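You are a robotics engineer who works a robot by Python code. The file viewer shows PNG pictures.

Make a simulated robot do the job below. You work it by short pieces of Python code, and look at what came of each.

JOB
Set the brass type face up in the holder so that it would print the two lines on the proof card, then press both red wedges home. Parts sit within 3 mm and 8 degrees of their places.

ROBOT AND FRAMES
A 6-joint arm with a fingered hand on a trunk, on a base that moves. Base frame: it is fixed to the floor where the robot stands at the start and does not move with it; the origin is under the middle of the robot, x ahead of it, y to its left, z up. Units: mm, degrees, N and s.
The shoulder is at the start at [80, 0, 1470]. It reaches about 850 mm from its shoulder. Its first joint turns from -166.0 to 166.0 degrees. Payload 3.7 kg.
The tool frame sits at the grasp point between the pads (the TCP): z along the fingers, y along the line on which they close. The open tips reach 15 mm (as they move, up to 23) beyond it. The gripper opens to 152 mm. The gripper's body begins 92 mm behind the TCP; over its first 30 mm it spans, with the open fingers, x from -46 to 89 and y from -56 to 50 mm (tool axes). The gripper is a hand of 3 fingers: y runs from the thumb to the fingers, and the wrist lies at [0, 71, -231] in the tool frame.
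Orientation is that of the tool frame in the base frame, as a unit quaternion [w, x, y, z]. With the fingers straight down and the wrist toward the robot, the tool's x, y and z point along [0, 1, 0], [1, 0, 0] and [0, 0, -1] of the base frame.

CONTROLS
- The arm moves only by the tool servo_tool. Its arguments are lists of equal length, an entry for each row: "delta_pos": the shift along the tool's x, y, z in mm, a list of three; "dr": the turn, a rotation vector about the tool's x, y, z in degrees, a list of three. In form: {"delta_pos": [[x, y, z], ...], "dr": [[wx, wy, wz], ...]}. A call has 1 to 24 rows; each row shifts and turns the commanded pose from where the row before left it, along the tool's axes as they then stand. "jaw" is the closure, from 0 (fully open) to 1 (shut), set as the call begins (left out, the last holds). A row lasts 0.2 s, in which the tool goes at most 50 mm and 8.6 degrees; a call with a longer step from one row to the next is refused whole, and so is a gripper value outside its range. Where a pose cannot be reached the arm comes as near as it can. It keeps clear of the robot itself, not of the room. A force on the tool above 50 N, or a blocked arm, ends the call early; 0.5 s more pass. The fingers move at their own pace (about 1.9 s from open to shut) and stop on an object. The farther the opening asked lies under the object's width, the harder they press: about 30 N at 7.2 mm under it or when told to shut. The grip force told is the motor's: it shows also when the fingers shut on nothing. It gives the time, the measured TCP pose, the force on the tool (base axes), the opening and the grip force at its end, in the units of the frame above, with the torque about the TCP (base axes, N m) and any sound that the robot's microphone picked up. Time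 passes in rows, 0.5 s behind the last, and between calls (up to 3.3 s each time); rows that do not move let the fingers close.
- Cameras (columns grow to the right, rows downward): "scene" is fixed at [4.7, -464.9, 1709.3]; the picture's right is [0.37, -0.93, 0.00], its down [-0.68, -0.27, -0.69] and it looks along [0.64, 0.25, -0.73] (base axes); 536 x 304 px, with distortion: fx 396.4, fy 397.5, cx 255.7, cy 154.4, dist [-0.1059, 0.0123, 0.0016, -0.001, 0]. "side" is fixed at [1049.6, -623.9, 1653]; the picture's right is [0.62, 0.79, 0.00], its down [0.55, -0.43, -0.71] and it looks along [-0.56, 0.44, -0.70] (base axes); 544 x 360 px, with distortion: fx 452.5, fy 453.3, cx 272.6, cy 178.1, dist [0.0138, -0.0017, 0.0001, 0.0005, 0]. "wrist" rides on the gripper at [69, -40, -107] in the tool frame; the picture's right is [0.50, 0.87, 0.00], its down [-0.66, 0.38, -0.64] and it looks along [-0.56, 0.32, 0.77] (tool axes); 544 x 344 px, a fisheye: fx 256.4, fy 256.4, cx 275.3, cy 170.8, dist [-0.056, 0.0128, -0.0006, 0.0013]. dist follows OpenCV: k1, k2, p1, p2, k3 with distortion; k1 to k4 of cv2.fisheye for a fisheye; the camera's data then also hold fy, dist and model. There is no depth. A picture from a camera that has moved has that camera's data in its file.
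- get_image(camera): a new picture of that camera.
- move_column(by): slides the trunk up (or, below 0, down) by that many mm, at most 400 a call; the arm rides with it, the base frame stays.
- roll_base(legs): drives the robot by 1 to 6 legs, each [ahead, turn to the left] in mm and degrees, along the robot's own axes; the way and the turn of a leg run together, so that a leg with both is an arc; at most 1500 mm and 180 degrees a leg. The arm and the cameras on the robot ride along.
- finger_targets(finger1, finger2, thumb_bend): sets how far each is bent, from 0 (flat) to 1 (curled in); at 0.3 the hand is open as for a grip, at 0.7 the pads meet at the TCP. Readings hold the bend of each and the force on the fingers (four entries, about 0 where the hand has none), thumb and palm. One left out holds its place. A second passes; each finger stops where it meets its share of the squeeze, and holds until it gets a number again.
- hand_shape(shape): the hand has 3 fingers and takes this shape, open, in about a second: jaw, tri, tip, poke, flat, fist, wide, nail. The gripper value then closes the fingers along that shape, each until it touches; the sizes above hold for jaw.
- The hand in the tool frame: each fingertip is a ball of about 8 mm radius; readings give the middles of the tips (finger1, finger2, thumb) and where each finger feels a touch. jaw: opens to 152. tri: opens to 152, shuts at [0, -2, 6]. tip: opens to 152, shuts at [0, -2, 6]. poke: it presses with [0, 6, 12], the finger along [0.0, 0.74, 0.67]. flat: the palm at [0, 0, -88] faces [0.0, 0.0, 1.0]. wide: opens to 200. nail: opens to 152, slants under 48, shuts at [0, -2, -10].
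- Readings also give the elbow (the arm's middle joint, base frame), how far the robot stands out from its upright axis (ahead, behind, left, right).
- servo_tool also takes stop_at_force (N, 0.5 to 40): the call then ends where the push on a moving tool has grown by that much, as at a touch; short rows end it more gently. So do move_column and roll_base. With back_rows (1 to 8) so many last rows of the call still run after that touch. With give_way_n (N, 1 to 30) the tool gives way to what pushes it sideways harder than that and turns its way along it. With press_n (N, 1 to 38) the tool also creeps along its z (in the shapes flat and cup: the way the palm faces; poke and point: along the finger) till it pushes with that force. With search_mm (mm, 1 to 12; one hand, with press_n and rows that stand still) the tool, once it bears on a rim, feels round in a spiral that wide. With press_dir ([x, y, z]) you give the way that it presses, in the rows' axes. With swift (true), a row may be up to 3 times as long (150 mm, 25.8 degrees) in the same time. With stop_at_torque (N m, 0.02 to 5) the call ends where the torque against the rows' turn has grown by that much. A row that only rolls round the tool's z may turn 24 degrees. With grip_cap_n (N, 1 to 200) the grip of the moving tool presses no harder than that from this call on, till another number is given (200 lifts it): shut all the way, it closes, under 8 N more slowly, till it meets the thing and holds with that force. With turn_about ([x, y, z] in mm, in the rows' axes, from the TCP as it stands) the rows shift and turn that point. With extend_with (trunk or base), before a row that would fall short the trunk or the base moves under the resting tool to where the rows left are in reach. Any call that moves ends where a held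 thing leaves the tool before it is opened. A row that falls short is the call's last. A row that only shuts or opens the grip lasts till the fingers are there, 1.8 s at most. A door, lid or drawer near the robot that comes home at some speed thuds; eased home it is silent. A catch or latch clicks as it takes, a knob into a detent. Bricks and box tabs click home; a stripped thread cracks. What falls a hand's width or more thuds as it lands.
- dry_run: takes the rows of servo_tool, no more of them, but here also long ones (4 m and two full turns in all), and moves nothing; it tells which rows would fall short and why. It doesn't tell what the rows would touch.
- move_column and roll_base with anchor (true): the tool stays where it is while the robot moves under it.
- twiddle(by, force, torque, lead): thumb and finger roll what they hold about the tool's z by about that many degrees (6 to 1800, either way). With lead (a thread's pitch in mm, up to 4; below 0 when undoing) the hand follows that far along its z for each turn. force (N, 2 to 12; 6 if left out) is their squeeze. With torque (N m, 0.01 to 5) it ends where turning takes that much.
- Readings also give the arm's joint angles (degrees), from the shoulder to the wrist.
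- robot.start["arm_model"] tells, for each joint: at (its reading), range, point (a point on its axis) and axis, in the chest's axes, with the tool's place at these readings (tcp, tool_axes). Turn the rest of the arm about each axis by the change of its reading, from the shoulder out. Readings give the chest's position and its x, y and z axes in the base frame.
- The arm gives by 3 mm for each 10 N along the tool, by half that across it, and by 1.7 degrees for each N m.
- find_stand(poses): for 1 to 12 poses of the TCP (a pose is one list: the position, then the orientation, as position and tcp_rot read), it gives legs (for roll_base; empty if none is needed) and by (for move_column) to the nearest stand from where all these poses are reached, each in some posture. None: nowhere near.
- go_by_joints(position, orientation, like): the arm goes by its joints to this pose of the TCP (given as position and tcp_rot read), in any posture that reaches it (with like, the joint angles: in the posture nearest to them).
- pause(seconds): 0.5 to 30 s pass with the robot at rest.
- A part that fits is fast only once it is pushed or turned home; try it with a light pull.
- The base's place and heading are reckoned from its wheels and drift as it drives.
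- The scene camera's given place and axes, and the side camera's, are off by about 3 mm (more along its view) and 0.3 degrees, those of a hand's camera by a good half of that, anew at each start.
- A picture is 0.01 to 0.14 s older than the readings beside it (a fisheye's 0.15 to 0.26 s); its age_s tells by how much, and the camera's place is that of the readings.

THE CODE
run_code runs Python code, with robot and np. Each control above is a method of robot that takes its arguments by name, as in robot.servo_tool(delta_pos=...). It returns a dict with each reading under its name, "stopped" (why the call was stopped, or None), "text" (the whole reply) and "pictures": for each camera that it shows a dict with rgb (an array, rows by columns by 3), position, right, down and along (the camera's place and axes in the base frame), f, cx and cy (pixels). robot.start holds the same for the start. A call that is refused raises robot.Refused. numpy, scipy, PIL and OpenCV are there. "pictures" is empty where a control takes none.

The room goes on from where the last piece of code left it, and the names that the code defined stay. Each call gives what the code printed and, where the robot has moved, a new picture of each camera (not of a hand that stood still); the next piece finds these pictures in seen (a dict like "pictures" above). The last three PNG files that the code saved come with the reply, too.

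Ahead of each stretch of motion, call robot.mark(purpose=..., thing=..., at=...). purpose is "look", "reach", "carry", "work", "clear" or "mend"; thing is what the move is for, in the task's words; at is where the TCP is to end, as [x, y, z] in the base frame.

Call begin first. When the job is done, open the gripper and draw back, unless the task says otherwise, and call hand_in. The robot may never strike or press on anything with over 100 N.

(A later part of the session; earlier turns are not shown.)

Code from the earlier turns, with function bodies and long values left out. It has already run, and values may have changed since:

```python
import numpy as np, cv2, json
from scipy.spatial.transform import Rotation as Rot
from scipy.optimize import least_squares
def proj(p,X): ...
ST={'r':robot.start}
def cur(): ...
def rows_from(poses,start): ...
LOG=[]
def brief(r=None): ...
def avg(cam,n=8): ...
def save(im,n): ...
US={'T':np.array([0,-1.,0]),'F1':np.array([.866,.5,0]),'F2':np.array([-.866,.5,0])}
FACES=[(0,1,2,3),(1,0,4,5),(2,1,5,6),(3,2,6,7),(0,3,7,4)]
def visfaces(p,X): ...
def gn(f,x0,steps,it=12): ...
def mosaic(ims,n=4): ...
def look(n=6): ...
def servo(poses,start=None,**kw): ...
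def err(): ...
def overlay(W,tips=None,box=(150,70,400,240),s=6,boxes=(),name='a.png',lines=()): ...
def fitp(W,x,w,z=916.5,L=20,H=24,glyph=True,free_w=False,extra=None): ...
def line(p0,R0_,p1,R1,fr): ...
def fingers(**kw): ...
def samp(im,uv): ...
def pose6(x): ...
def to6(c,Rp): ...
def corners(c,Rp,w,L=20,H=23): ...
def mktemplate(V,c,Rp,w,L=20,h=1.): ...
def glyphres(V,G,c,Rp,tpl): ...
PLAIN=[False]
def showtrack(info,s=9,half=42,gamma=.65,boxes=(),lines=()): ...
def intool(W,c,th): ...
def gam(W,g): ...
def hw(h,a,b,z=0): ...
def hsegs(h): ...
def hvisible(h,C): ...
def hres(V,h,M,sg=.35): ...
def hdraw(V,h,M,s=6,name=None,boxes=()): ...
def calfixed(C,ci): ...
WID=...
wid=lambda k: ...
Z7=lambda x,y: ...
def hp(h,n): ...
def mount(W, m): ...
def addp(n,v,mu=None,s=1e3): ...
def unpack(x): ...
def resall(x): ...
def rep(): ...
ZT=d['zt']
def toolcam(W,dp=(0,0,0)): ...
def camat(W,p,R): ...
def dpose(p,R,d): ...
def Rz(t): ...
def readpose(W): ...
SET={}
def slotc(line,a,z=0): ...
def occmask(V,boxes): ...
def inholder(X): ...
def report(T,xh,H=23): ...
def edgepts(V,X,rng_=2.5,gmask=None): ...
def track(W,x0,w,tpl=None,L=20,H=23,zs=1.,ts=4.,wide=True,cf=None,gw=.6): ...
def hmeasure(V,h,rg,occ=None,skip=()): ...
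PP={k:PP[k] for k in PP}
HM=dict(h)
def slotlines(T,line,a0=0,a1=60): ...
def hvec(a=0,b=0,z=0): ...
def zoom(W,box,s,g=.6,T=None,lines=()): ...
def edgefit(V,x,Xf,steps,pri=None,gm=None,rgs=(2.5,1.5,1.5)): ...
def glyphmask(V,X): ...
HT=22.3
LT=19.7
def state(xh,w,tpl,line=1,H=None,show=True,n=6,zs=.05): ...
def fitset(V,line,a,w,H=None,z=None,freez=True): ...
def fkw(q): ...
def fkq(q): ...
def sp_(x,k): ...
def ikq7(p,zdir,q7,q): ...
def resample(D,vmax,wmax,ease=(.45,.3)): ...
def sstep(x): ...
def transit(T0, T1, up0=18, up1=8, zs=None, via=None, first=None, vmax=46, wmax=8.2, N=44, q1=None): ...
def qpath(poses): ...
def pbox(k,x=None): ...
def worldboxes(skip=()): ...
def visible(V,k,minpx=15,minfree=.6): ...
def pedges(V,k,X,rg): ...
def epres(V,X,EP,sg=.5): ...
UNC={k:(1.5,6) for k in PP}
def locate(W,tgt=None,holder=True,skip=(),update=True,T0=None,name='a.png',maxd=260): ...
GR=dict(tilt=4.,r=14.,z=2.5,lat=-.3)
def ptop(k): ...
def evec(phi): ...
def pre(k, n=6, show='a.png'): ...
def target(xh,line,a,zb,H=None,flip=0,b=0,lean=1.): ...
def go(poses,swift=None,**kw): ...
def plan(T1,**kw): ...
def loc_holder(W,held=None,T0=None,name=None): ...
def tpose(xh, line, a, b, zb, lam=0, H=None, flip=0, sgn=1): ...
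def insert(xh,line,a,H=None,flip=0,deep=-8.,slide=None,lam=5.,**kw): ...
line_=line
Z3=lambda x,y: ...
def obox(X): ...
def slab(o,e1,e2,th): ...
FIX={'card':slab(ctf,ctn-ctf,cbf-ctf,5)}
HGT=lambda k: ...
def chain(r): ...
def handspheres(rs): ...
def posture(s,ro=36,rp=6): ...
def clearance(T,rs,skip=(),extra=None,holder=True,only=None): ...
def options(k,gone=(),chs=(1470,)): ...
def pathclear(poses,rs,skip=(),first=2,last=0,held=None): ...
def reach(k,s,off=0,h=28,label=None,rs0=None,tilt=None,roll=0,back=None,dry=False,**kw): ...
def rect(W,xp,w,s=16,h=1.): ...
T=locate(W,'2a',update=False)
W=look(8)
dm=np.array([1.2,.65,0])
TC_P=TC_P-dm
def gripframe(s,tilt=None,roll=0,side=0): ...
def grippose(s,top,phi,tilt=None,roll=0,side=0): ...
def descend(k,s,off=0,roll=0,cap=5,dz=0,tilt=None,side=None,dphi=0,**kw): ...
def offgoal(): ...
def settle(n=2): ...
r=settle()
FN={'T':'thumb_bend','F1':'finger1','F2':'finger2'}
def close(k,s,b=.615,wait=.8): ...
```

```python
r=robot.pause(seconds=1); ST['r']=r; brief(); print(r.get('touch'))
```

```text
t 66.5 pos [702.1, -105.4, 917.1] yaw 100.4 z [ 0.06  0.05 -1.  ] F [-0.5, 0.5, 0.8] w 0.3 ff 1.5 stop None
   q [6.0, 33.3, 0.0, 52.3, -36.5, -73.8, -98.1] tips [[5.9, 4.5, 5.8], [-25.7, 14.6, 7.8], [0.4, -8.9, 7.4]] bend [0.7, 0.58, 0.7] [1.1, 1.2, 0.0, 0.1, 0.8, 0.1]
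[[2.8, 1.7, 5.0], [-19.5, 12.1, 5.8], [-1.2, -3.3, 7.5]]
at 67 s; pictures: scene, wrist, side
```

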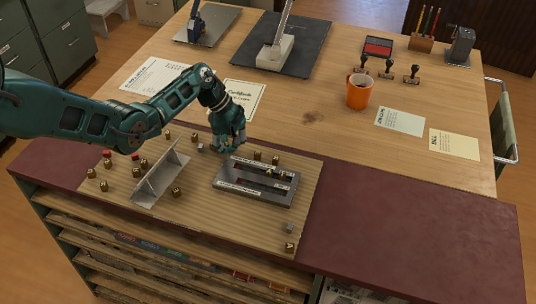

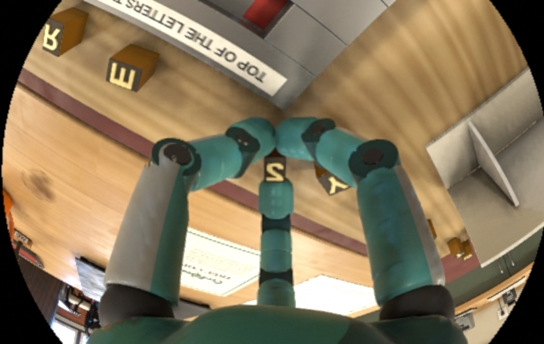

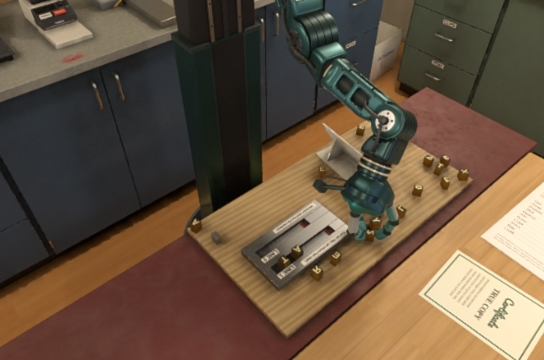

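```python
r=robot.servo_tool(delta_pos=[[0,0,0]],dr=[[0,0,0]],grip_cap_n=12); ST['r']=r; print(r['finger forces'])
xh=close('2a','F2',.63,wait=.5)
```

```text
[2.2, 4.7, 0.0, 0.1, 3.5, 0.0]
forces [2.1, 4.0, 0.0, 0.0, 3.3, 0.0] tips [[8.0, 4.1, 5.4], [-24.4, 14.2, 9.8], [0.3, -8.2, 5.9]] touch [[1.6, 3.4, 6.2], [-18.9, 11.7, 8.3], [-3.4, -4.0, 6.3]]
in hand [-11.02   5.82   1.47  29.41   1.6    4.11] g 0.08 e 0.35 20
at 69 s; pictures: scene, wrist, side, a.png
```

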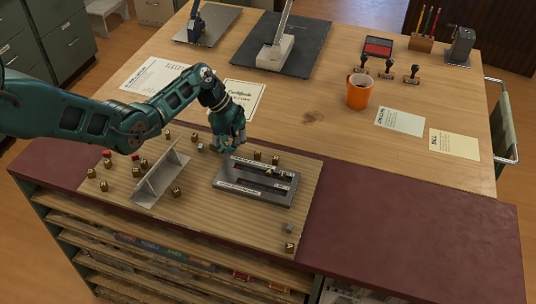

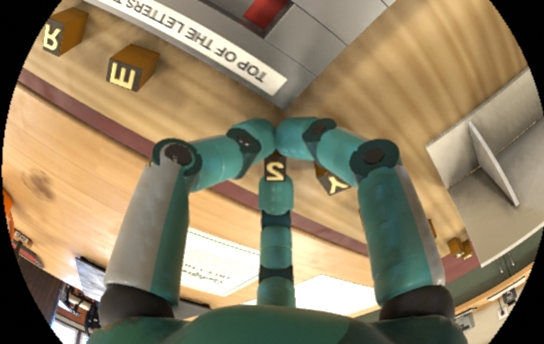

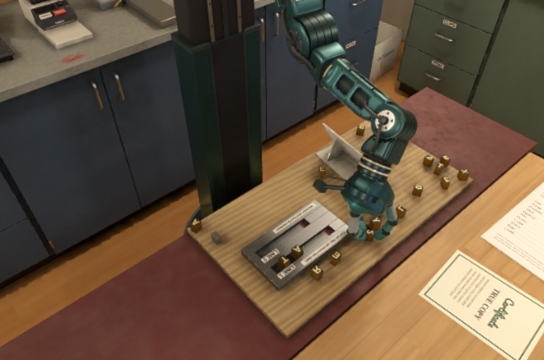

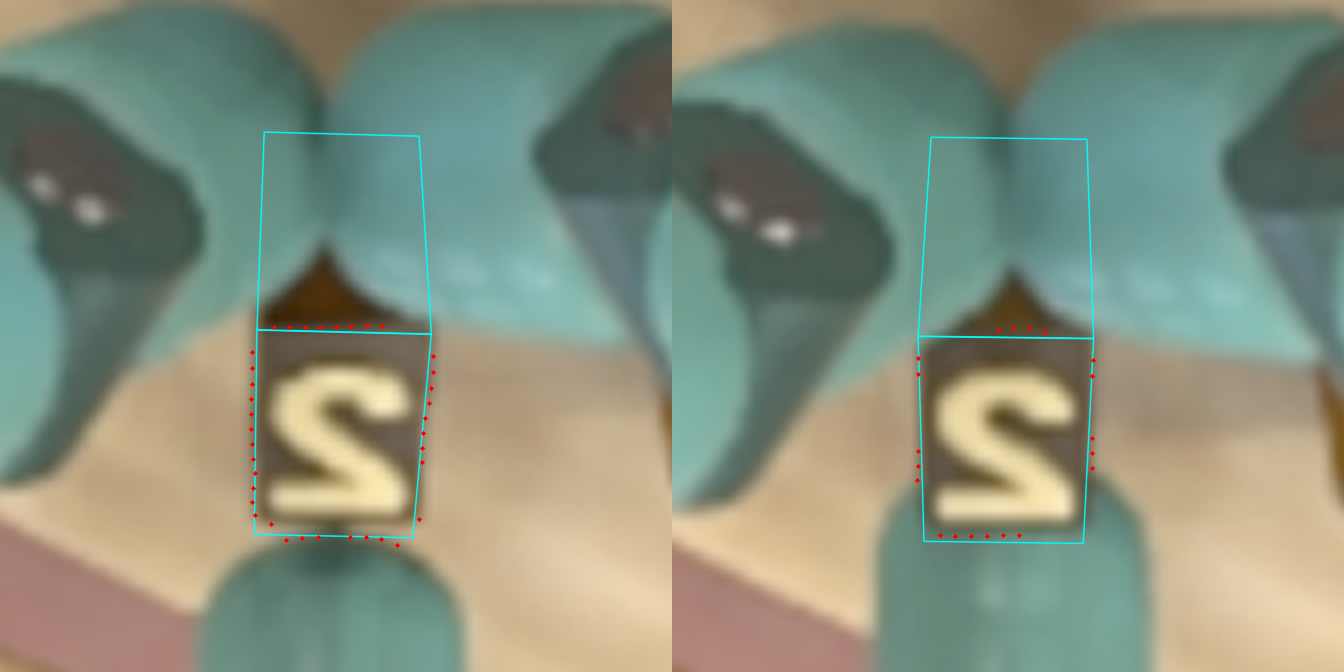

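```python
for k in '2065': WID[k]=11.8
WID['sp']=11.8
HELD={}
def carry(k,s,xh,line,a,flip=0,zb=7,up0=16,dry=False,label=None,**kw):
    HELD.update(k=k,s=s,tpl=ST['tpl'],flip=flip,line=line,pp=PP.pop(k,None) or HELD.get('pp'))
    T1=tpose(xh,line,a,.6,zb,2.5,HGT(k),flip); ps=plan(T1,up0=up0,up1=14,**kw); c=pathclear(ps,posture(s,29),first=3)
    # the foot of the held piece against the others
    lo=99
    for T in ps[2:-3]:
        X=T[0]+corners(*pose6(xh),wid(k),LT,HGT(k))@T[1].T
        for kk,Bc in {**worldboxes(),**FIX}.items():
            c_,E,h_=obox(Bc); dd=np.abs((X-c_)@E.T)-h_; lo=min(lo,np.linalg.norm(np.maximum(dd,0),axis=1).min())
    print('held piece clearance %.0f'%lo)
    if c<4 or dry: print('not moved'); PP[k]=HELD['pp']; return xh
    robot.mark(purpose='carry',thing=label or 'brass type '+k[0],at=(T1[0]-[0,0,zb+8]).round(1).tolist())
    r=go(ps); print('forces',r['finger forces'],'tips',r['fingertips'],r['stopped'])
    return st2(xh,wide=True)
def st2(xh,zs=.3,wide=False):
    k=HELD['k']
    if wide and HELD['tpl'] is not None: xh=track(look(),xh,wid(k),HELD['tpl'],zs=zs,H=HGT(k),L=LT)[0]
    return state(xh,wid(k),HELD['tpl'],HELD['line'],HGT(k),zs=zs)
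xh=carry('2a','F2',xh,2,98,via=[(660,-170,990)],zs=975)
```

```text
rows 23 q min [   6.   33.    0.   26.  -37. -118.  -99.] max [ 36.  54.   0.  59.  39. -75.  85.] ik err 0.0 max tilt 7 end [ 36.  34.   0.  56.  39. -97.  84.]
path clearance [((14.3, 'holder', 'F10'), 23)]
held piece clearance 27
forces [2.2, 3.6, 0.0, 0.1, 3.2, 0.1] tips [[7.8, 3.7, 5.7], [-24.4, 14.2, 9.8], [0.3, -8.2, 5.9]] None
loc 429 med px 0.21 shift [-0.97 -1.04  4.09  0.35  0.09  0.22]
tool [ 617.93 -215.37  945.57] yaw -116.64 off cmd [-0.17 -0.44  6.19] [ 0.12  0.18 -0.  ]
in hand [-10.53   5.89   1.52  29.84   3.43   6.94] e 0.16 far foot [ 97.47 -36.11  14.22] near foot [ 97.34 -55.71  12.27]
top a,b,z [ 97.27 -48.12  35.43] bottom [ 97.4  -45.91  13.24] heading 0.4 lean a -0.3 b -5.7
at 74 s; pictures: scene, wrist, side, a.png
```

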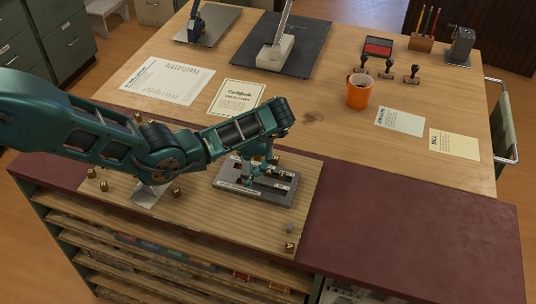

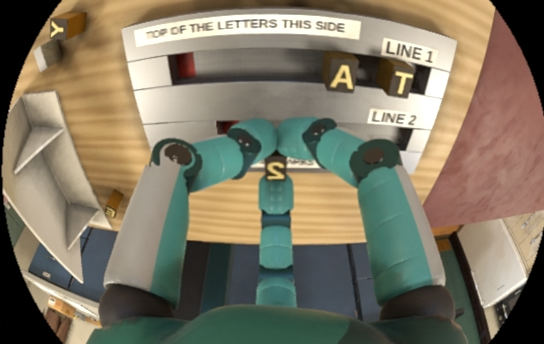

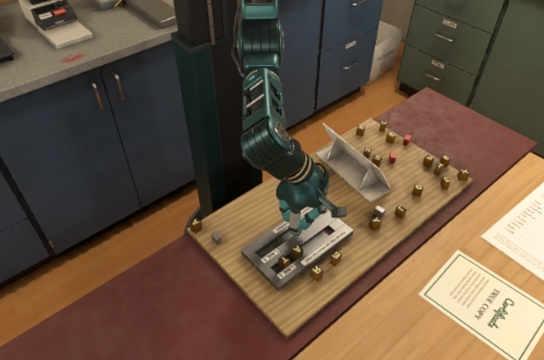

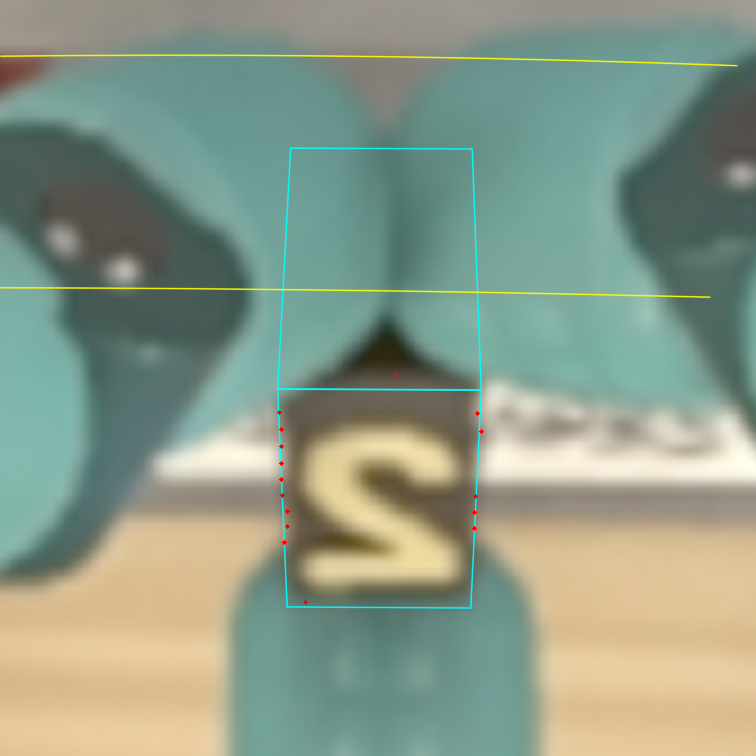

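```python
print(ST['r']['chest position'],ST['r']['trunk travel left (down, up)'],ST['r']['position'])
r=robot.pause(seconds=.6); ST['r']=r; print(r['chest position'],r['trunk travel left (down, up)'],r['position'])
xh=st2(xh); loc_holder(ST['W'],None,name='b.png')
```

```text
[123.4, 0.2, 1470.3] [-830.0, 10.0] [618.8, -215.2, 941.7]
[123.5, 0.1, 1470.2] [-830.0, 10.0] [618.9, -215.5, 941.9]
loc 426 med px 0.19 shift [-0.69 -0.28 -0.47  0.27 -0.13 -0.1 ]
tool [ 617.81 -215.27  940.7 ] yaw -116.80 off cmd [-0.3  -0.34  1.32] [ 0.   -0.11 -0.15]
in hand [-10.59   5.93   1.58  29.96   3.43   6.78] e 0.23 far foot [ 97.56 -36.24   9.27] near foot [ 97.43 -55.84   7.27]
top a,b,z [ 97.39 -48.31  30.45] bottom [ 97.5  -46.04   8.27] heading 0.4 lean a -0.3 b -5.8
loc 431 med px 0.20 shift [-0.67 -0.28 -0.45  0.28 -0.1  -0.11]
at 74 s; pictures: scene, wrist, side, a.png, b.png
```

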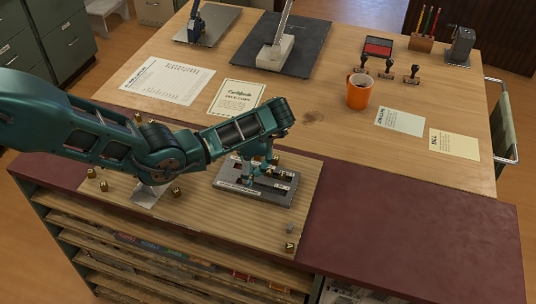

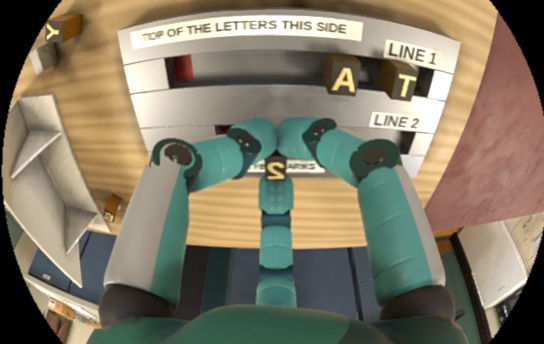

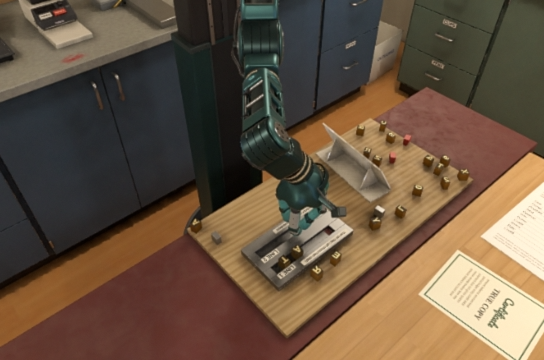

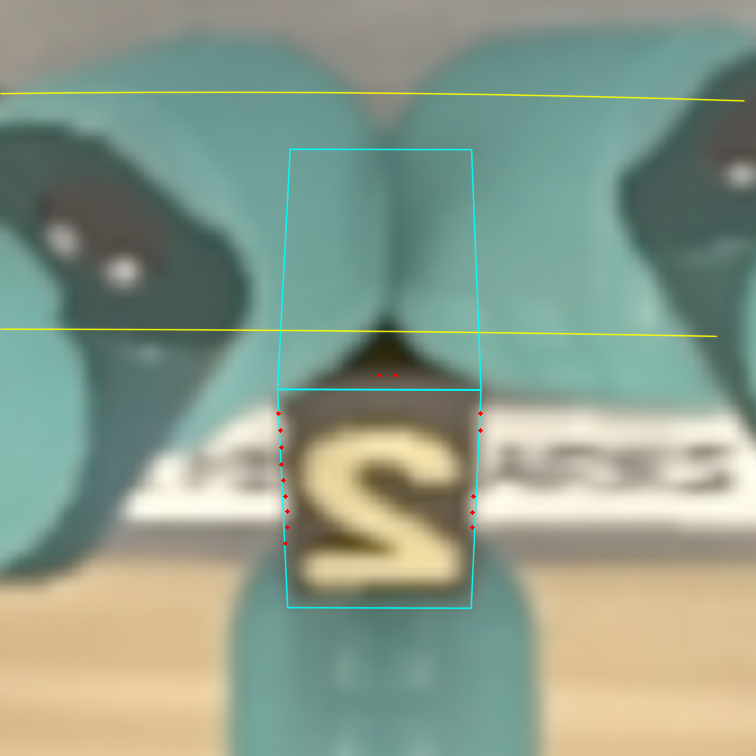

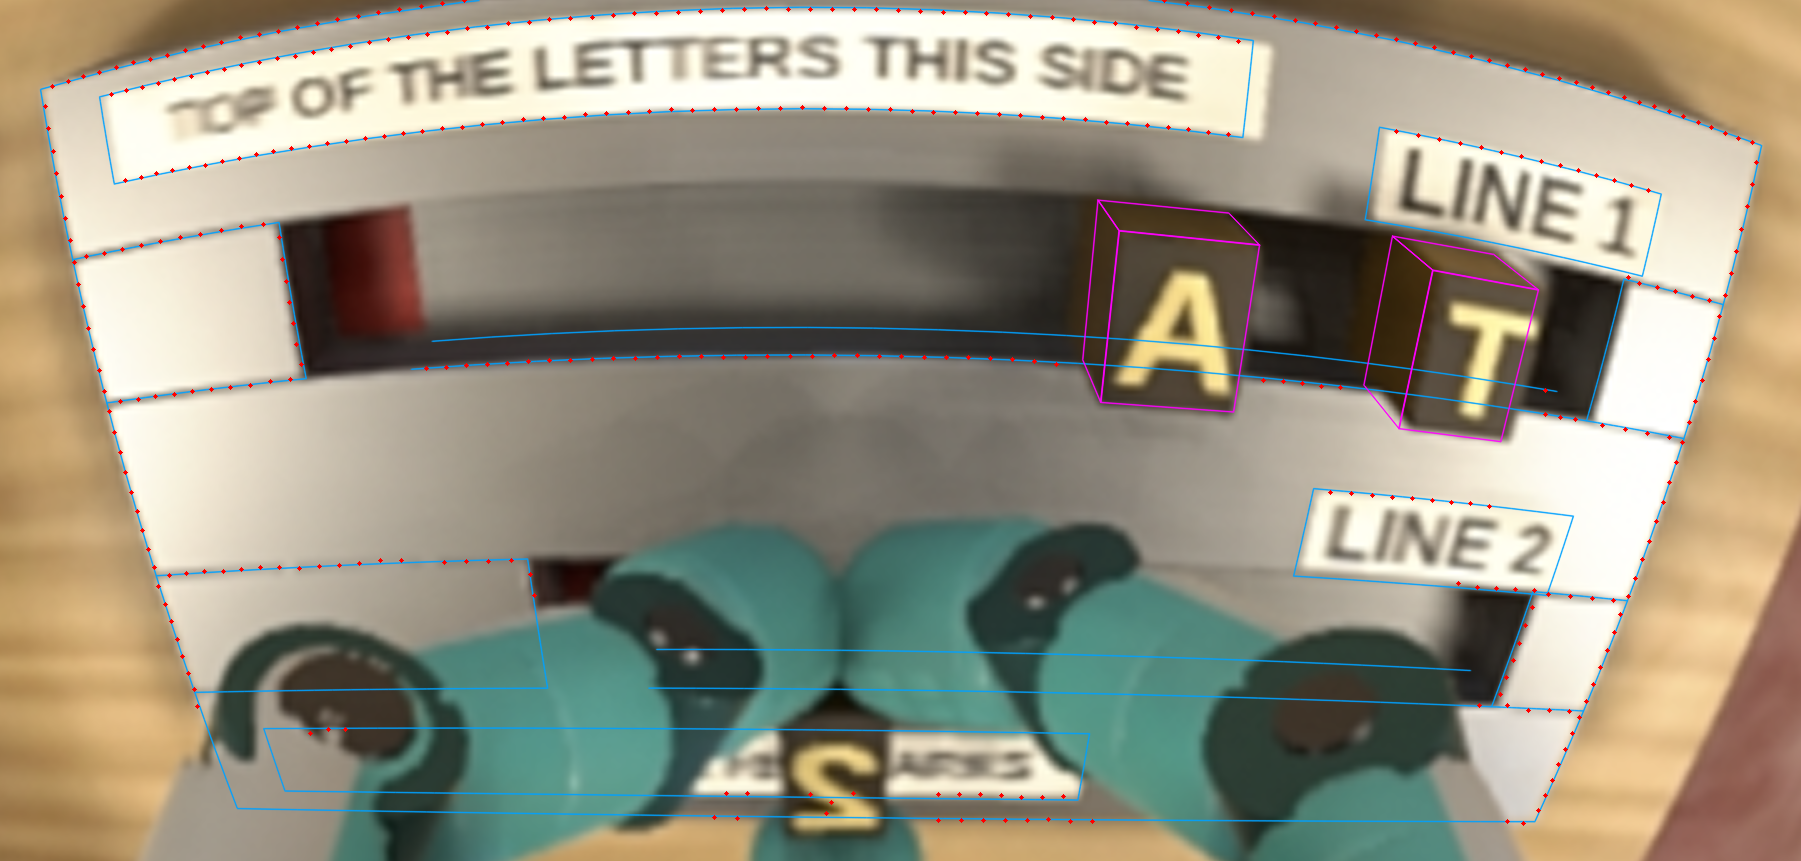

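```python
W=avg('wrist',16); V=toolcam(W); G=V['rgb'].astype(float)@[.5,.5,0]; ims=[rect(ST['Wpre'],ST['xp'],11.8,18)]
for pit in (2,4,6,8):
    f=lambda y:np.array([y[0],y[1],1.55,y[2],pit*.5,pit*.866])
    y,e=gn(lambda y:glyphres(V,G,*pose6(f(y)),HELD['tpl']),[xh[0],xh[1],xh[3]],[.1,.1,.5]); print(pit,y,round(e,4)); ims.append(rect(W,f(y),11.8,18))
im=np.hstack(ims)
for v in (5.5,18.5): cv2.line(im,(0,int(v*18)),(im.shape[1],int(v*18)),(0,255,255),1)
save(im,'a.png')
```

```text
2 [-10.73   5.98  29.58] 0.1641
4 [-10.68   5.94  29.72] 0.1268
6 [-10.63   5.9   29.91] 0.0969
8 [-10.58   5.88  30.09] 0.0863
at 74 s; pictures: a.png
```

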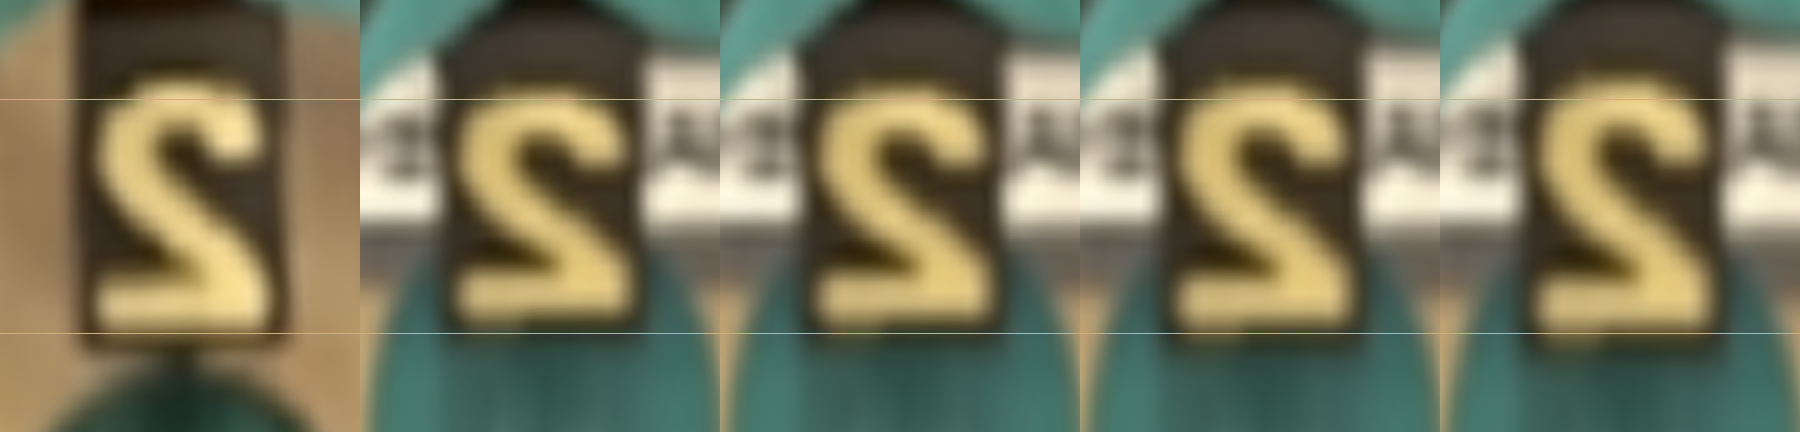

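```python
xh[:2]-=.45*US['F2'][:2]
def put(xh,a,slide=None,deep=None,**kw):
    k=HELD['k']; H=HGT(k); c,Rp=pose6(xh)
    if deep is None:
        low=max(-(np.array(t)-c)@Rp[:,2] for t in ST['r']['fingertips'])+8.8; deep=max(-(H-low-1.2),-9.3)
    print('deep %.1f'%deep); kw.setdefault('stop_at_force',5)
    r=insert(xh,HELD['line'],a,H,HELD['flip'],deep,slide,**kw); print('F',r['force'],r['finger forces'],r['stopped'])
    return st2(xh,zs=.6)
xh=put(xh,98)
```

```text
deep -5.9
F [0.1, -0.1, -0.1] [3.0, 3.8, 0.1, 0.1, 3.5, 0.0] None
loc 481 med px 0.23 shift [-1.23 -0.97  1.35  0.22 -0.12 -0.19]
tool [ 617.71 -216.01  926.2 ] yaw -117.16 off cmd [-0.05 -1.26  0.78] [ 0.01  0.24 -0.16]
in hand [-9.63  4.82  1.46 32.8   3.7   5.02] e 0.16 far foot [ 98.15 -37.9   -5.38] near foot [ 97.25 -57.57  -4.84]
top a,b,z [ 97.26 -47.1   17.17] bottom [ 97.7  -47.73  -5.11] heading 2.6 lean a -1.1 b 1.6
at 77 s; pictures: scene, wrist, side, a.png
```

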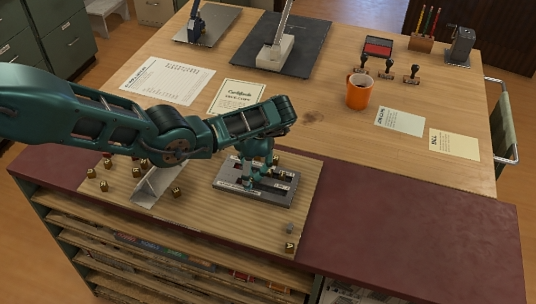

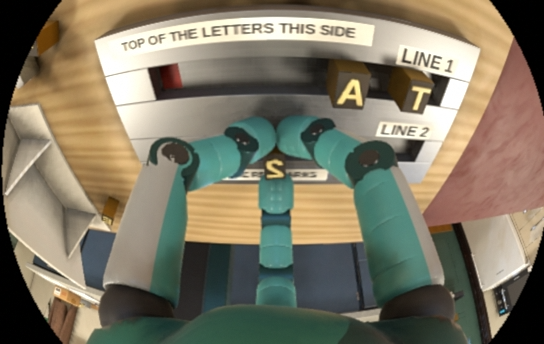

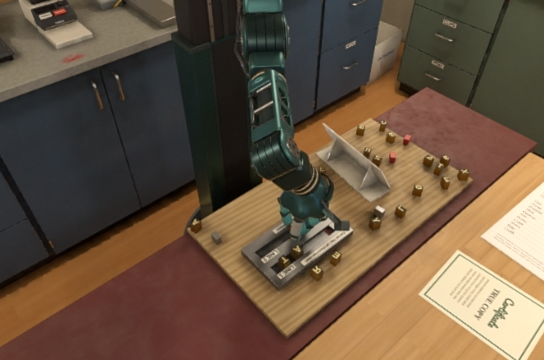

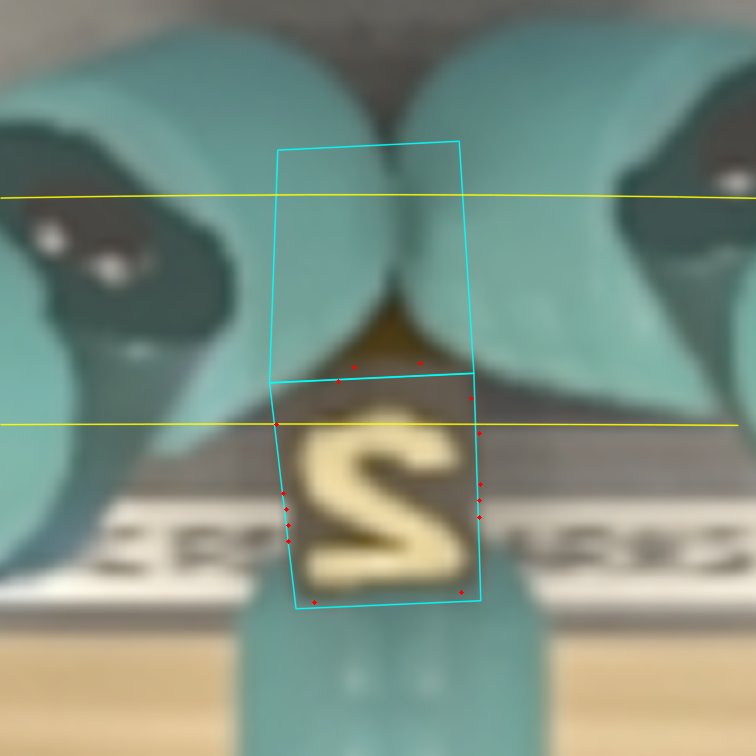

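```python
def release(a=None,b=.555):
    k=HELD['k']; s=HELD['s']; robot.mark(purpose='clear',thing=('red wedge' if k[0]=='w' else 'space' if k[0]=='s' else 'brass type '+k[0]),at=(ST['T'][0]+[0,0,16]).round(1).tolist())
    r=fingers(**{FN[s]:b}); print('released',r['finger forces'],r['fingertips'],r['force'],[l for l in r['text'].split('\n') if 'sound' in l or 'heard' in l])
    if a is not None: SET[k]=(HELD['line'],a)
    ST['back']=hvec(0,-1.5 if HELD['flip']==0 else 1.5,0); ST['s']=s
def shape(s):
    if ST.get('s')!=s: r=fingers(**{FN[f]:(.555 if f==s else .7) for f in US}); ST['s']=s; ST['r']=robot.pause(seconds=.8)
    else: ST['r']=robot.pause(seconds=.5)
    print('tips',ST['r']['fingertips'])
def hover(k,s,**kw):
    shape(s); W=look(8); old=dict(PP); T=locate(W,k,update=False,**kw); err()
    V=ST['V']; PLAIN[0]=k[0] in'sw'; x,inf=edgefit(V,ST['fit'][k],lambda x:pbox(k,x),[.1,.1,.5],gm=None if PLAIN[0] else glyphmask(V,pbox(k,ST['fit'][k])))
    PP[k]=list(ST['fit'][k]); UNC[k]=(.4,1.5)
def locate(W,tgt=None,holder=True,skip=(),update=False,T0=None,name='a.png',maxd=260):
    p0,R0_=T0 or readpose(W); V=camat(W,p0,R0_)
    ks=[k for k in PP if k not in skip and (k==tgt or (k[0]!='w' and visible(V,k) and np.linalg.norm(pbox(k).mean(0)-V['position'])<maxd))]
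    x=np.r_[np.zeros(6),np.ravel([PP[k][:3] for k in ks])]; xp_=x.copy(); sg=np.r_[[1.5,1.5,1.],[.17]*3,np.ravel([[UNC[k][0],UNC[k][0],UNC[k][1]] for k in ks])]
    sh_=[]
    for i,k in enumerate(ks):
        xx,_,e=fitp(V,PP[k],wid(k),z=ZT-HT+HGT(k),L=LT,H=HGT(k),glyph=k[0] not in'sw')
        if np.hypot(*(xx[:2]-PP[k][:2]))<6 and abs(xx[2]-PP[k][2])<15:
            if UNC[k][0]>.7: x[6+3*i:9+3*i]=xx
            else: sh_.append(np.array(PP[k][:2])-xx[:2])
    if sh_:
        x[:2]=np.median(sh_,0)
        for i,k in enumerate(ks):
            if UNC[k][0]>.7 and (x[6+3*i:8+3*i]!=xp_[6+3*i:8+3*i]).any(): x[6+3*i:8+3*i]+=x[:2]
    for it,rg in enumerate((3,2,1.5)):
        V=camat(W,*dpose(p0,R0_,x[:6])); E=[pedges(V,k,pbox(k,x[6+3*i:9+3*i]),rg) for i,k in enumerate(ks)]
        M=hmeasure(V,HM,(4,2.5,1.5)[it],occmask(V,list(worldboxes().values())+[FIX['card']]),skip=('l1b','l2a','l3b','l4a','l4b','floor1n','floor2n','floor1f','floor2f')) if holder else []
        def f(x):
            V=camat(W,*dpose(p0,R0_,x[:6]))
            return np.concatenate([(x-xp_)/sg]+[epres(V,pbox(k,x[6+3*i:9+3*i]),E[i])*.6 for i,k in enumerate(ks)]+([hres(V,HM,M,sg=.35*(2.5,1.6,1)[it])*.5] if len(M)>40 else []))
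        x=least_squares(f,x).x
    T=dpose(p0,R0_,x[:6]); V=camat(W,*T); print('shift',x[:6].round(2),'holder pts',len(M)); ims=[]; ST['fit']={}
    for i,k in enumerate(ks):
        xx=x[6+3*i:9+3*i]; e=np.median(np.abs(epres(V,pbox(k,xx),E[i])))*.5 if E[i] else 9; ST['fit'][k]=xx
        if k==tgt or name: print('  ',k,xx.round(2),'moved',(xx-PP[k][:3]).round(1),'n',len(E[i]),'e %.2f'%e)
        if E[i]:
            im=showtrack(dict(V=V,X=pbox(k,xx),U=np.array([e[4] for e in E[i]])),s=5,half=30); cv2.putText(im,k,(3,14),0,.5,(255,255,255),1); ims.insert(0 if k==tgt else len(ims),im)
    if name and ims: save(mosaic(ims[:5],min(5,len(ims))),name)
    ST['T']=T; ST['V']=V; return T
PP['Ea']=[710.1,-194.3,100.7]; UNC['Ea']=(.4,1.5)
release(97.5)
ps=reach('Y','T',rs0=posture('F2'),back=ST['back'],zs=960)
hover('Y','T')
```

```text
released [0.0, 0.0, 0.0, 0.0, 0.9, 0.0] [[8.0, 4.9, 7.2], [-29.5, 16.5, 8.5], [-0.6, -9.8, 6.6]] [0.9, 0.1, 0.1] []
rows 7 q min [  19.   35.    0.   45.   36. -100.   85.] max [ 34.  39.   0.  58.  44. -90.  91.] ik err 0.0 max tilt 8 end [ 19.  37.   0.  50.  44. -90.  86.]
path clearance [((14.3, 'Y', 'T0'), 7)]
t 80.2 pos [693.6, -76.2, 943.1] yaw -106.7 z [ 0.01  0.06 -1.  ] F [0.7, 0.7, -0.2] w 0.6 ff 0.0 stop None
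   q [18.8, 37.0, 0.0, 49.8, 43.5, -89.2, 86.3] tips [[7.9, 5.0, 5.1], [-32.1, 18.0, 7.4], [-0.6, -9.8, 6.6]] bend [0.7, 0.55, 0.7] [0.0, 0.0, 0.0, 0.0, 0.1, 0.0]
tips [[7.8, 3.6, 6.0], [-8.1, 4.7, 5.6], [0.1, -37.3, 6.9]]
shift [-0.78 -2.23 -0.11  0.17 -0.06 -0.03] holder pts 158
   L [708.46   2.84   2.14] moved [-0.1 -0.2 -0.3] n 76 e 0.14
   Y [697.04 -65.75  72.61] moved [-0.1 -0.3 -0.7] n 88 e 0.10
   0 [690.18  82.8   32.61] moved [-0.4  0.1  0.1] n 43 e 0.16
   Ea [ 709.97 -194.78   99.61] moved [-0.1 -0.5 -1.1] n 55 e 0.20
   Ra [ 712.21 -247.78    4.04] moved [ 0.6 -0.1  1. ] n 49 e 0.15
tool [692.36 -78.16 942.85] yaw -106.66 off cmd [-0.68  0.78 -2.32] [-0.1   0.14  0.04]
at 82 s; pictures: scene, wrist, side, a.png
```

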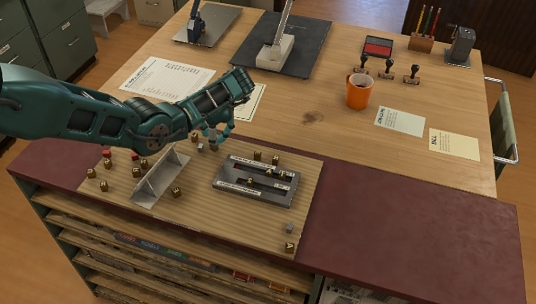

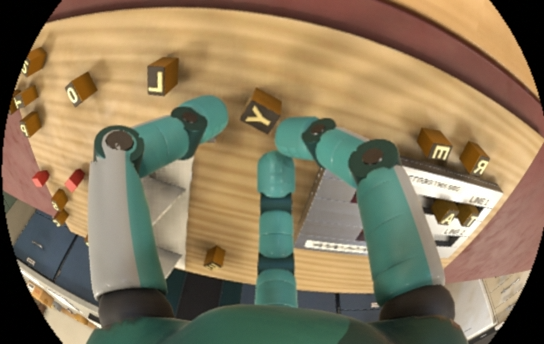

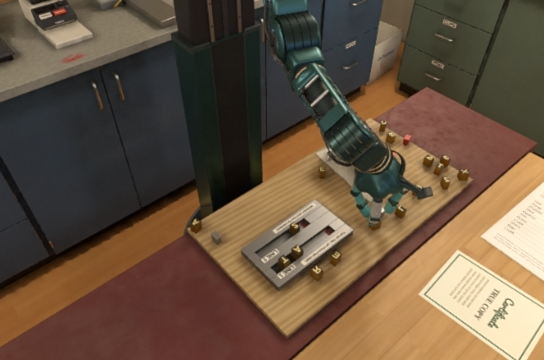

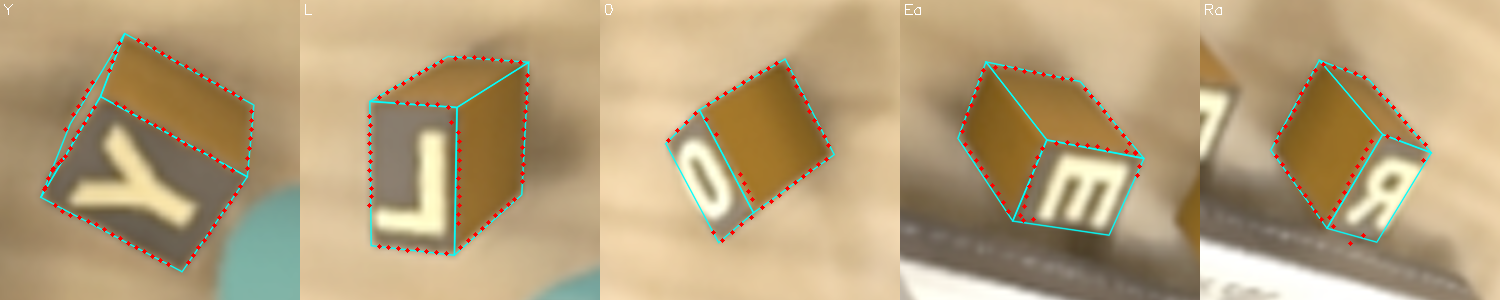

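```python
def blend(K):
    (pc,Rc),(p,R)=ST['cmd'],ST['T']; return line_(pc,Rc,p,R,[K])[0]
def servo(poses,start=None,K=.5,**kw):
    if start is None: start=ST['T'] if ST.get('reset') else blend(K)
    dp,dr=rows_from(poses,start)
    r=robot.servo_tool(delta_pos=dp,dr=dr,**kw); ST['r']=r; LOG.append(r); ST['cmd']=poses[-1]; ST['T']=poses[-1]; ST['reset']=bool(r['stopped']); return r
def go(poses,**kw):
    dp,dr=rows_from(poses,ST['T'] if ST.get('reset') else blend(.5)); sw=max(np.linalg.norm(dr,axis=1))>8.55 or max(np.linalg.norm(dp,axis=1))>49.5
    t_=robot.dry_run(delta_pos=dp,dr=dr)['text']
    if 'every row' not in t_: print(t_); raise RuntimeError('not in reach')
    if sw: kw['swift']=True
    return servo(poses,**kw)
print(clearance(grippose('T',ptop('Y'),PP['Y'][2],side=1),posture('T'),('Y',))[:2])
r=descend('Y','T',cap=8); xp=pre('Y'); o=offgoal()
```

```text
[(5.3, 'sp1', 'T0'), (24.5, 'holder', 'F10')]
shift [-0.27 -0.28  1.37 -0.03  0.1   0.18] holder pts 165
   Y [696.99 -65.58  72.  ] moved [-0.1  0.2 -0.6] n 87 e 0.11
tool [691.78 -79.28 918.54] yaw -107.22 off cmd [-0.27 -0.28  1.37] [-0.03  0.1   0.18]
in tool [  0.92 -14.39   3.88  88.79  -3.94   0.09] e 0.10 88
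hand off its goal: toward single -0.35, across -0.17, up 1.37
at 83 s; pictures: scene, wrist, side, a.png
```

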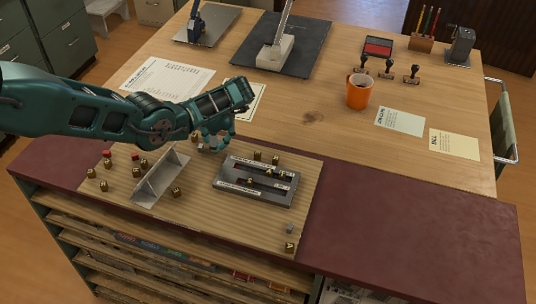

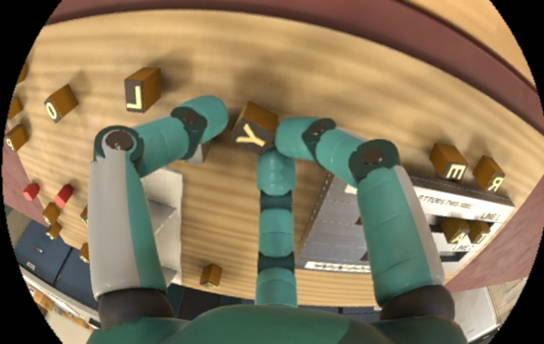

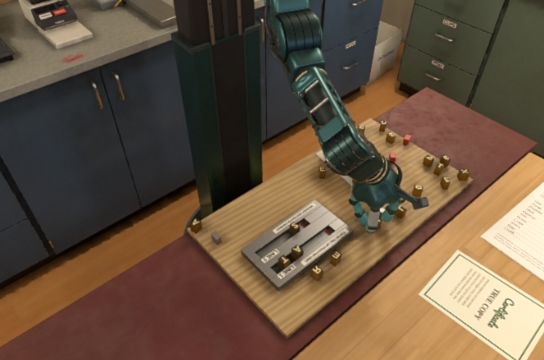

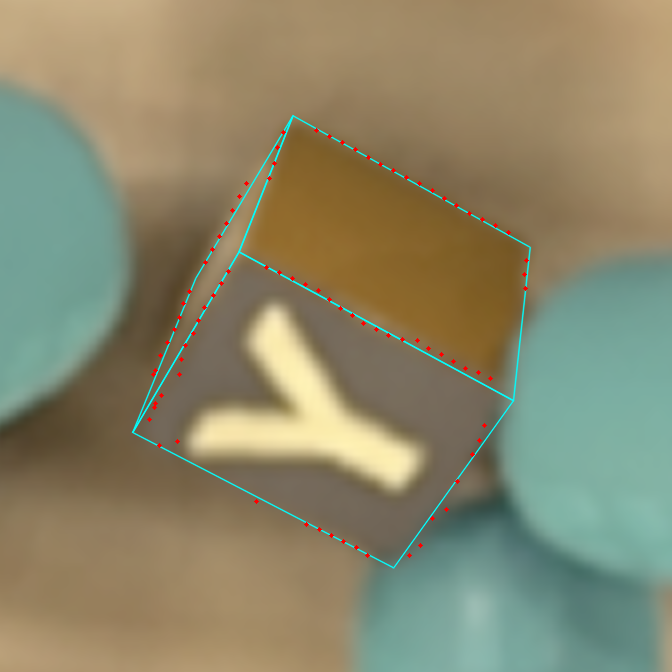

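```python
ST['r']=robot.pause(seconds=.5); xp=pre('Y'); o=offgoal()
if o[2]>1.0:
    ST['reset']=False; r=servo([ST['goal']]*2,K=.7); xp=pre('Y'); o=offgoal()
xh=close('Y','T',.615,wait=.5)
```

```text
shift [-0.22 -0.36  0.38 -0.03  0.02  0.2 ] holder pts 165
   Y [696.95 -65.7   71.4 ] moved [-0.1  0.  -1.2] n 94 e 0.14
tool [691.83 -79.36 917.55] yaw -107.20 off cmd [-0.22 -0.36  0.38] [-0.03  0.02  0.2 ]
in tool [  0.84 -14.34   2.89  87.71  -3.96   0.01] e 0.15 93
hand off its goal: toward single -0.40, across -0.10, up 0.38
forces [3.4, 3.8, 0.0, 0.0, 6.8, 0.0] tips [[7.7, 4.0, 6.9], [-9.0, 5.2, 6.8], [-0.4, -28.0, 7.7]] touch [[7.2, -1.8, 7.5], [-7.2, -1.6, 6.6], [0.2, -21.9, 7.2]]
in hand [  0.97 -12.48   2.96  90.06  -6.24   0.03] g 0.05 e 0.13 62
at 86 s; pictures: scene, wrist, side, a.png
```

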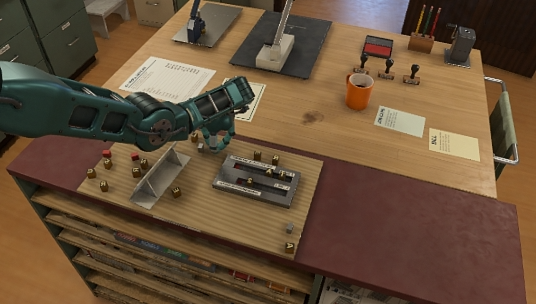

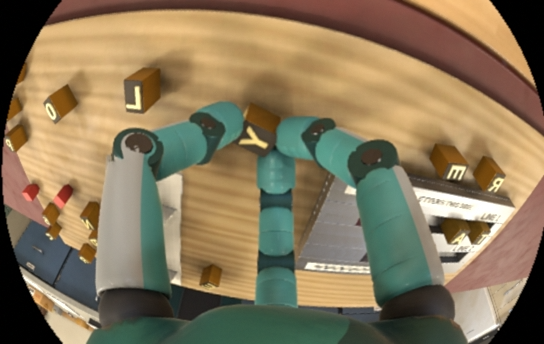

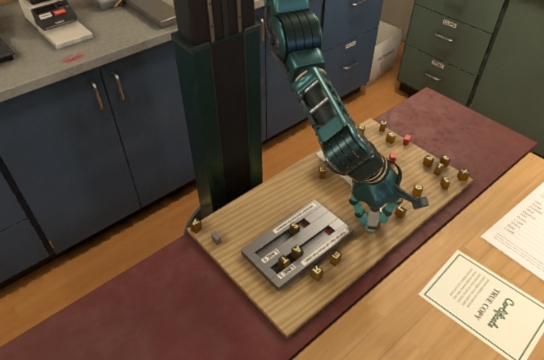

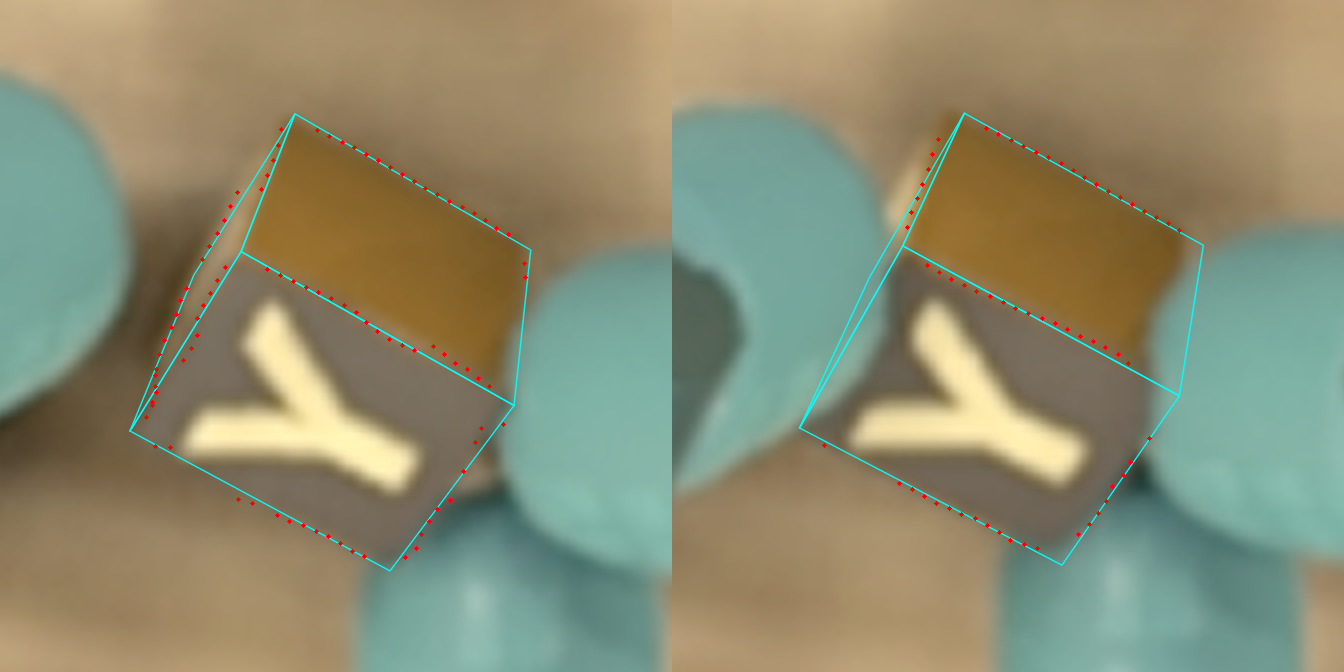

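```python
def edgepts(V,X,rng_=2.5,gmask=None):
    im=V['rgb'].astype(float); fs=visfaces(V,X); uv=proj(V,X); E={}
    def thick(f):
        q=uv[list(f)]; ar=abs(sum(q[i,0]*q[(i+1)%4,1]-q[i,1]*q[(i+1)%4,0] for i in range(4)))/2
        return ar/max(np.hypot(*(q[i]-q[(i+1)%4])) for i in range(4))
    thin=[f for f in fs if f!=FACES[0] and thick(f)<4.5]; fs=[f for f in fs if f not in thin]
    for f in fs:
        for i in range(4): E.setdefault(tuple(sorted((f[i],f[(i+1)%4]))),[]).append(f)
    out=[]; ts=np.arange(-rng_-2,rng_+2.01,.25)
    for (i,j),ff in E.items():
        d=uv[j]-uv[i]; l=np.hypot(*d)
        if l<5: continue
        n=np.array([-d[1],d[0]])/l; f=ff[0]
        if n@(uv[list(f)].mean(0)-uv[i])>0: n=-n
        inner=len(ff)==2; nt=any(i in t and j in t for t in thin)
        for s in np.linspace(.1,.9,max(3,int(l/2))):
            u=proj(V,X[i]+(X[j]-X[i])*s)[0]
            if not(5<u[0]<538 and 5<u[1]<338): continue
            if gmask is not None and gmask[int(round(u[1])),int(round(u[0]))]: continue
            C=np.mean([samp(im,u+k*d/l+ts[:,None]*n) for k in(-.7,0,.7)],0)
            g=np.linalg.norm(C[4:]-C[:-4],axis=1); tt=ts[2:-2]; best=None
            for k in range(4,len(g)-4):
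                if g[k]>=g[k-1] and g[k]>g[k+1] and abs(tt[k])<=rng_:
                    a=C[max(k+2-7,0)]; b=C[min(k+2+7,len(C)-1)]
                    if a[1]>a[0]+1 or a.max()<14: continue
                    if not PLAIN[0] and (a[1]>125 or (inner and FACES[0] in ff and b[1]>125)): continue
                    if (inner or f!=FACES[0]) and b[1]>b[0]+1: continue
                    fw=.45 if b[1]>b[0]+1 else 1.   # against a finger, which may also overlap the top
                    off=tt[k]+.125*(g[k-1]-g[k+1])/(g[k-1]-2*g[k]+g[k+1]); sc_=g[k]/(1+(off/2.5)**2)
                    if g[k]>5 and(best is None or sc_>best[0]): best=(sc_,off,g[k],fw)
            if best: out.append((i,j,s,n,u+best[1]*n,min(best[2],25)/25*(.6 if inner or nt else 1)*best[3]))
    return out
def plan(T1,**kw):
    for wm in (8.1,9.5,11,12.5,14,15.5,17,19):
        ps=transit(ST['T'],T1,wmax=wm,**kw)
        if len(ps)<=23: break
    qpath(ps); return ps+[ps[-1]]*min(3,24-len(ps))
def go(poses,**kw):
    dp,dr=rows_from(poses,ST['T'] if ST.get('reset') else blend(.5)); sw=max(np.linalg.norm(dr,axis=1))>8.55 or max(np.linalg.norm(dp,axis=1))>49.5
    t_=robot.dry_run(delta_pos=dp,dr=dr)['text']
    if 'every row' not in t_: print(t_); raise RuntimeError('not in reach')
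    if sw: kw['swift']=True
    r=servo(poses,**kw)
    if sw and not r['stopped']: ST['r']=r=robot.pause(seconds=.5)
    return r
def descend(k,s,off=0,roll=0,cap=None,dz=0,tilt=None,side=None,dphi=0,**kw):
    side=(1 if off==0 else -1) if side is None else side; cap=cap or (8 if s=='T' else 12)
    phi=PP[k][2]+off+dphi; pg,Rg=grippose(s,ptop(k)+[0,0,dz],phi,tilt,roll,side); e=evec(phi); p,R=ST['T']; h=p[2]-pg[2]; ST['goal']=(pg,Rg); ST['e']=e
    mid=pg+[0,0,min(12,h*.5)]-e*1.2
    poses=line_(p,R,mid,Rg,[.45,1])+[(pg+[0,0,5]-e*1.,Rg),(pg+[0,0,1.4]-e*.5,Rg)]+[(pg,Rg)]*4
    return servo(poses,grip_cap_n=cap,**kw)
xh,ih=track(ST['W'],ST['xp']+[0,2,0,0,0,0],wid('Y'),ST['tpl'],zs=.3,H=HT,L=LT); print(xh); save(showtrack(ih),'b.png')
xh=carry('Y','T',xh,2,11,zs=962)
```

```text
[  0.99 -12.56   2.87  88.29  -2.49  -0.  ]
rows 12 q min [ 19.  23.   0.  43.  35. -91.  83.] max [ 46.  38.   0.  79.  44. -68. 126.] ik err 0.0 max tilt 5 end [ 46.  24.   0.  72.  36. -68. 125.]
path clearance [((14.9, 'holder', 'F20'), 12)]
held piece clearance 7
forces [3.6, 3.6, 0.0, 0.0, 6.4, 0.0] tips [[7.7, 4.0, 6.9], [-9.0, 5.2, 6.8], [-0.4, -28.0, 7.7]] None
loc 270 med px 0.14 shift [-0.1   1.18 -0.35  0.04  0.1  -0.11]
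tool [ 597.83 -301.9   940.49] yaw -175.40 off cmd [0.86 0.17 0.4 ] [-0.11 -0.01  0.13]
in hand [  1.19 -12.54   3.03  88.32  -0.73  -0.22] e 0.11 far foot [ 11.05 -35.97   8.02] near foot [ 10.99 -55.61   6.56]
top a,b,z [ 10.95 -47.44  29.52] bottom [ 11.02 -45.79   7.29] heading 0.2 lean a -0.2 b -4.2
at 89 s; pictures: scene, wrist, side, b.png, a.png
```

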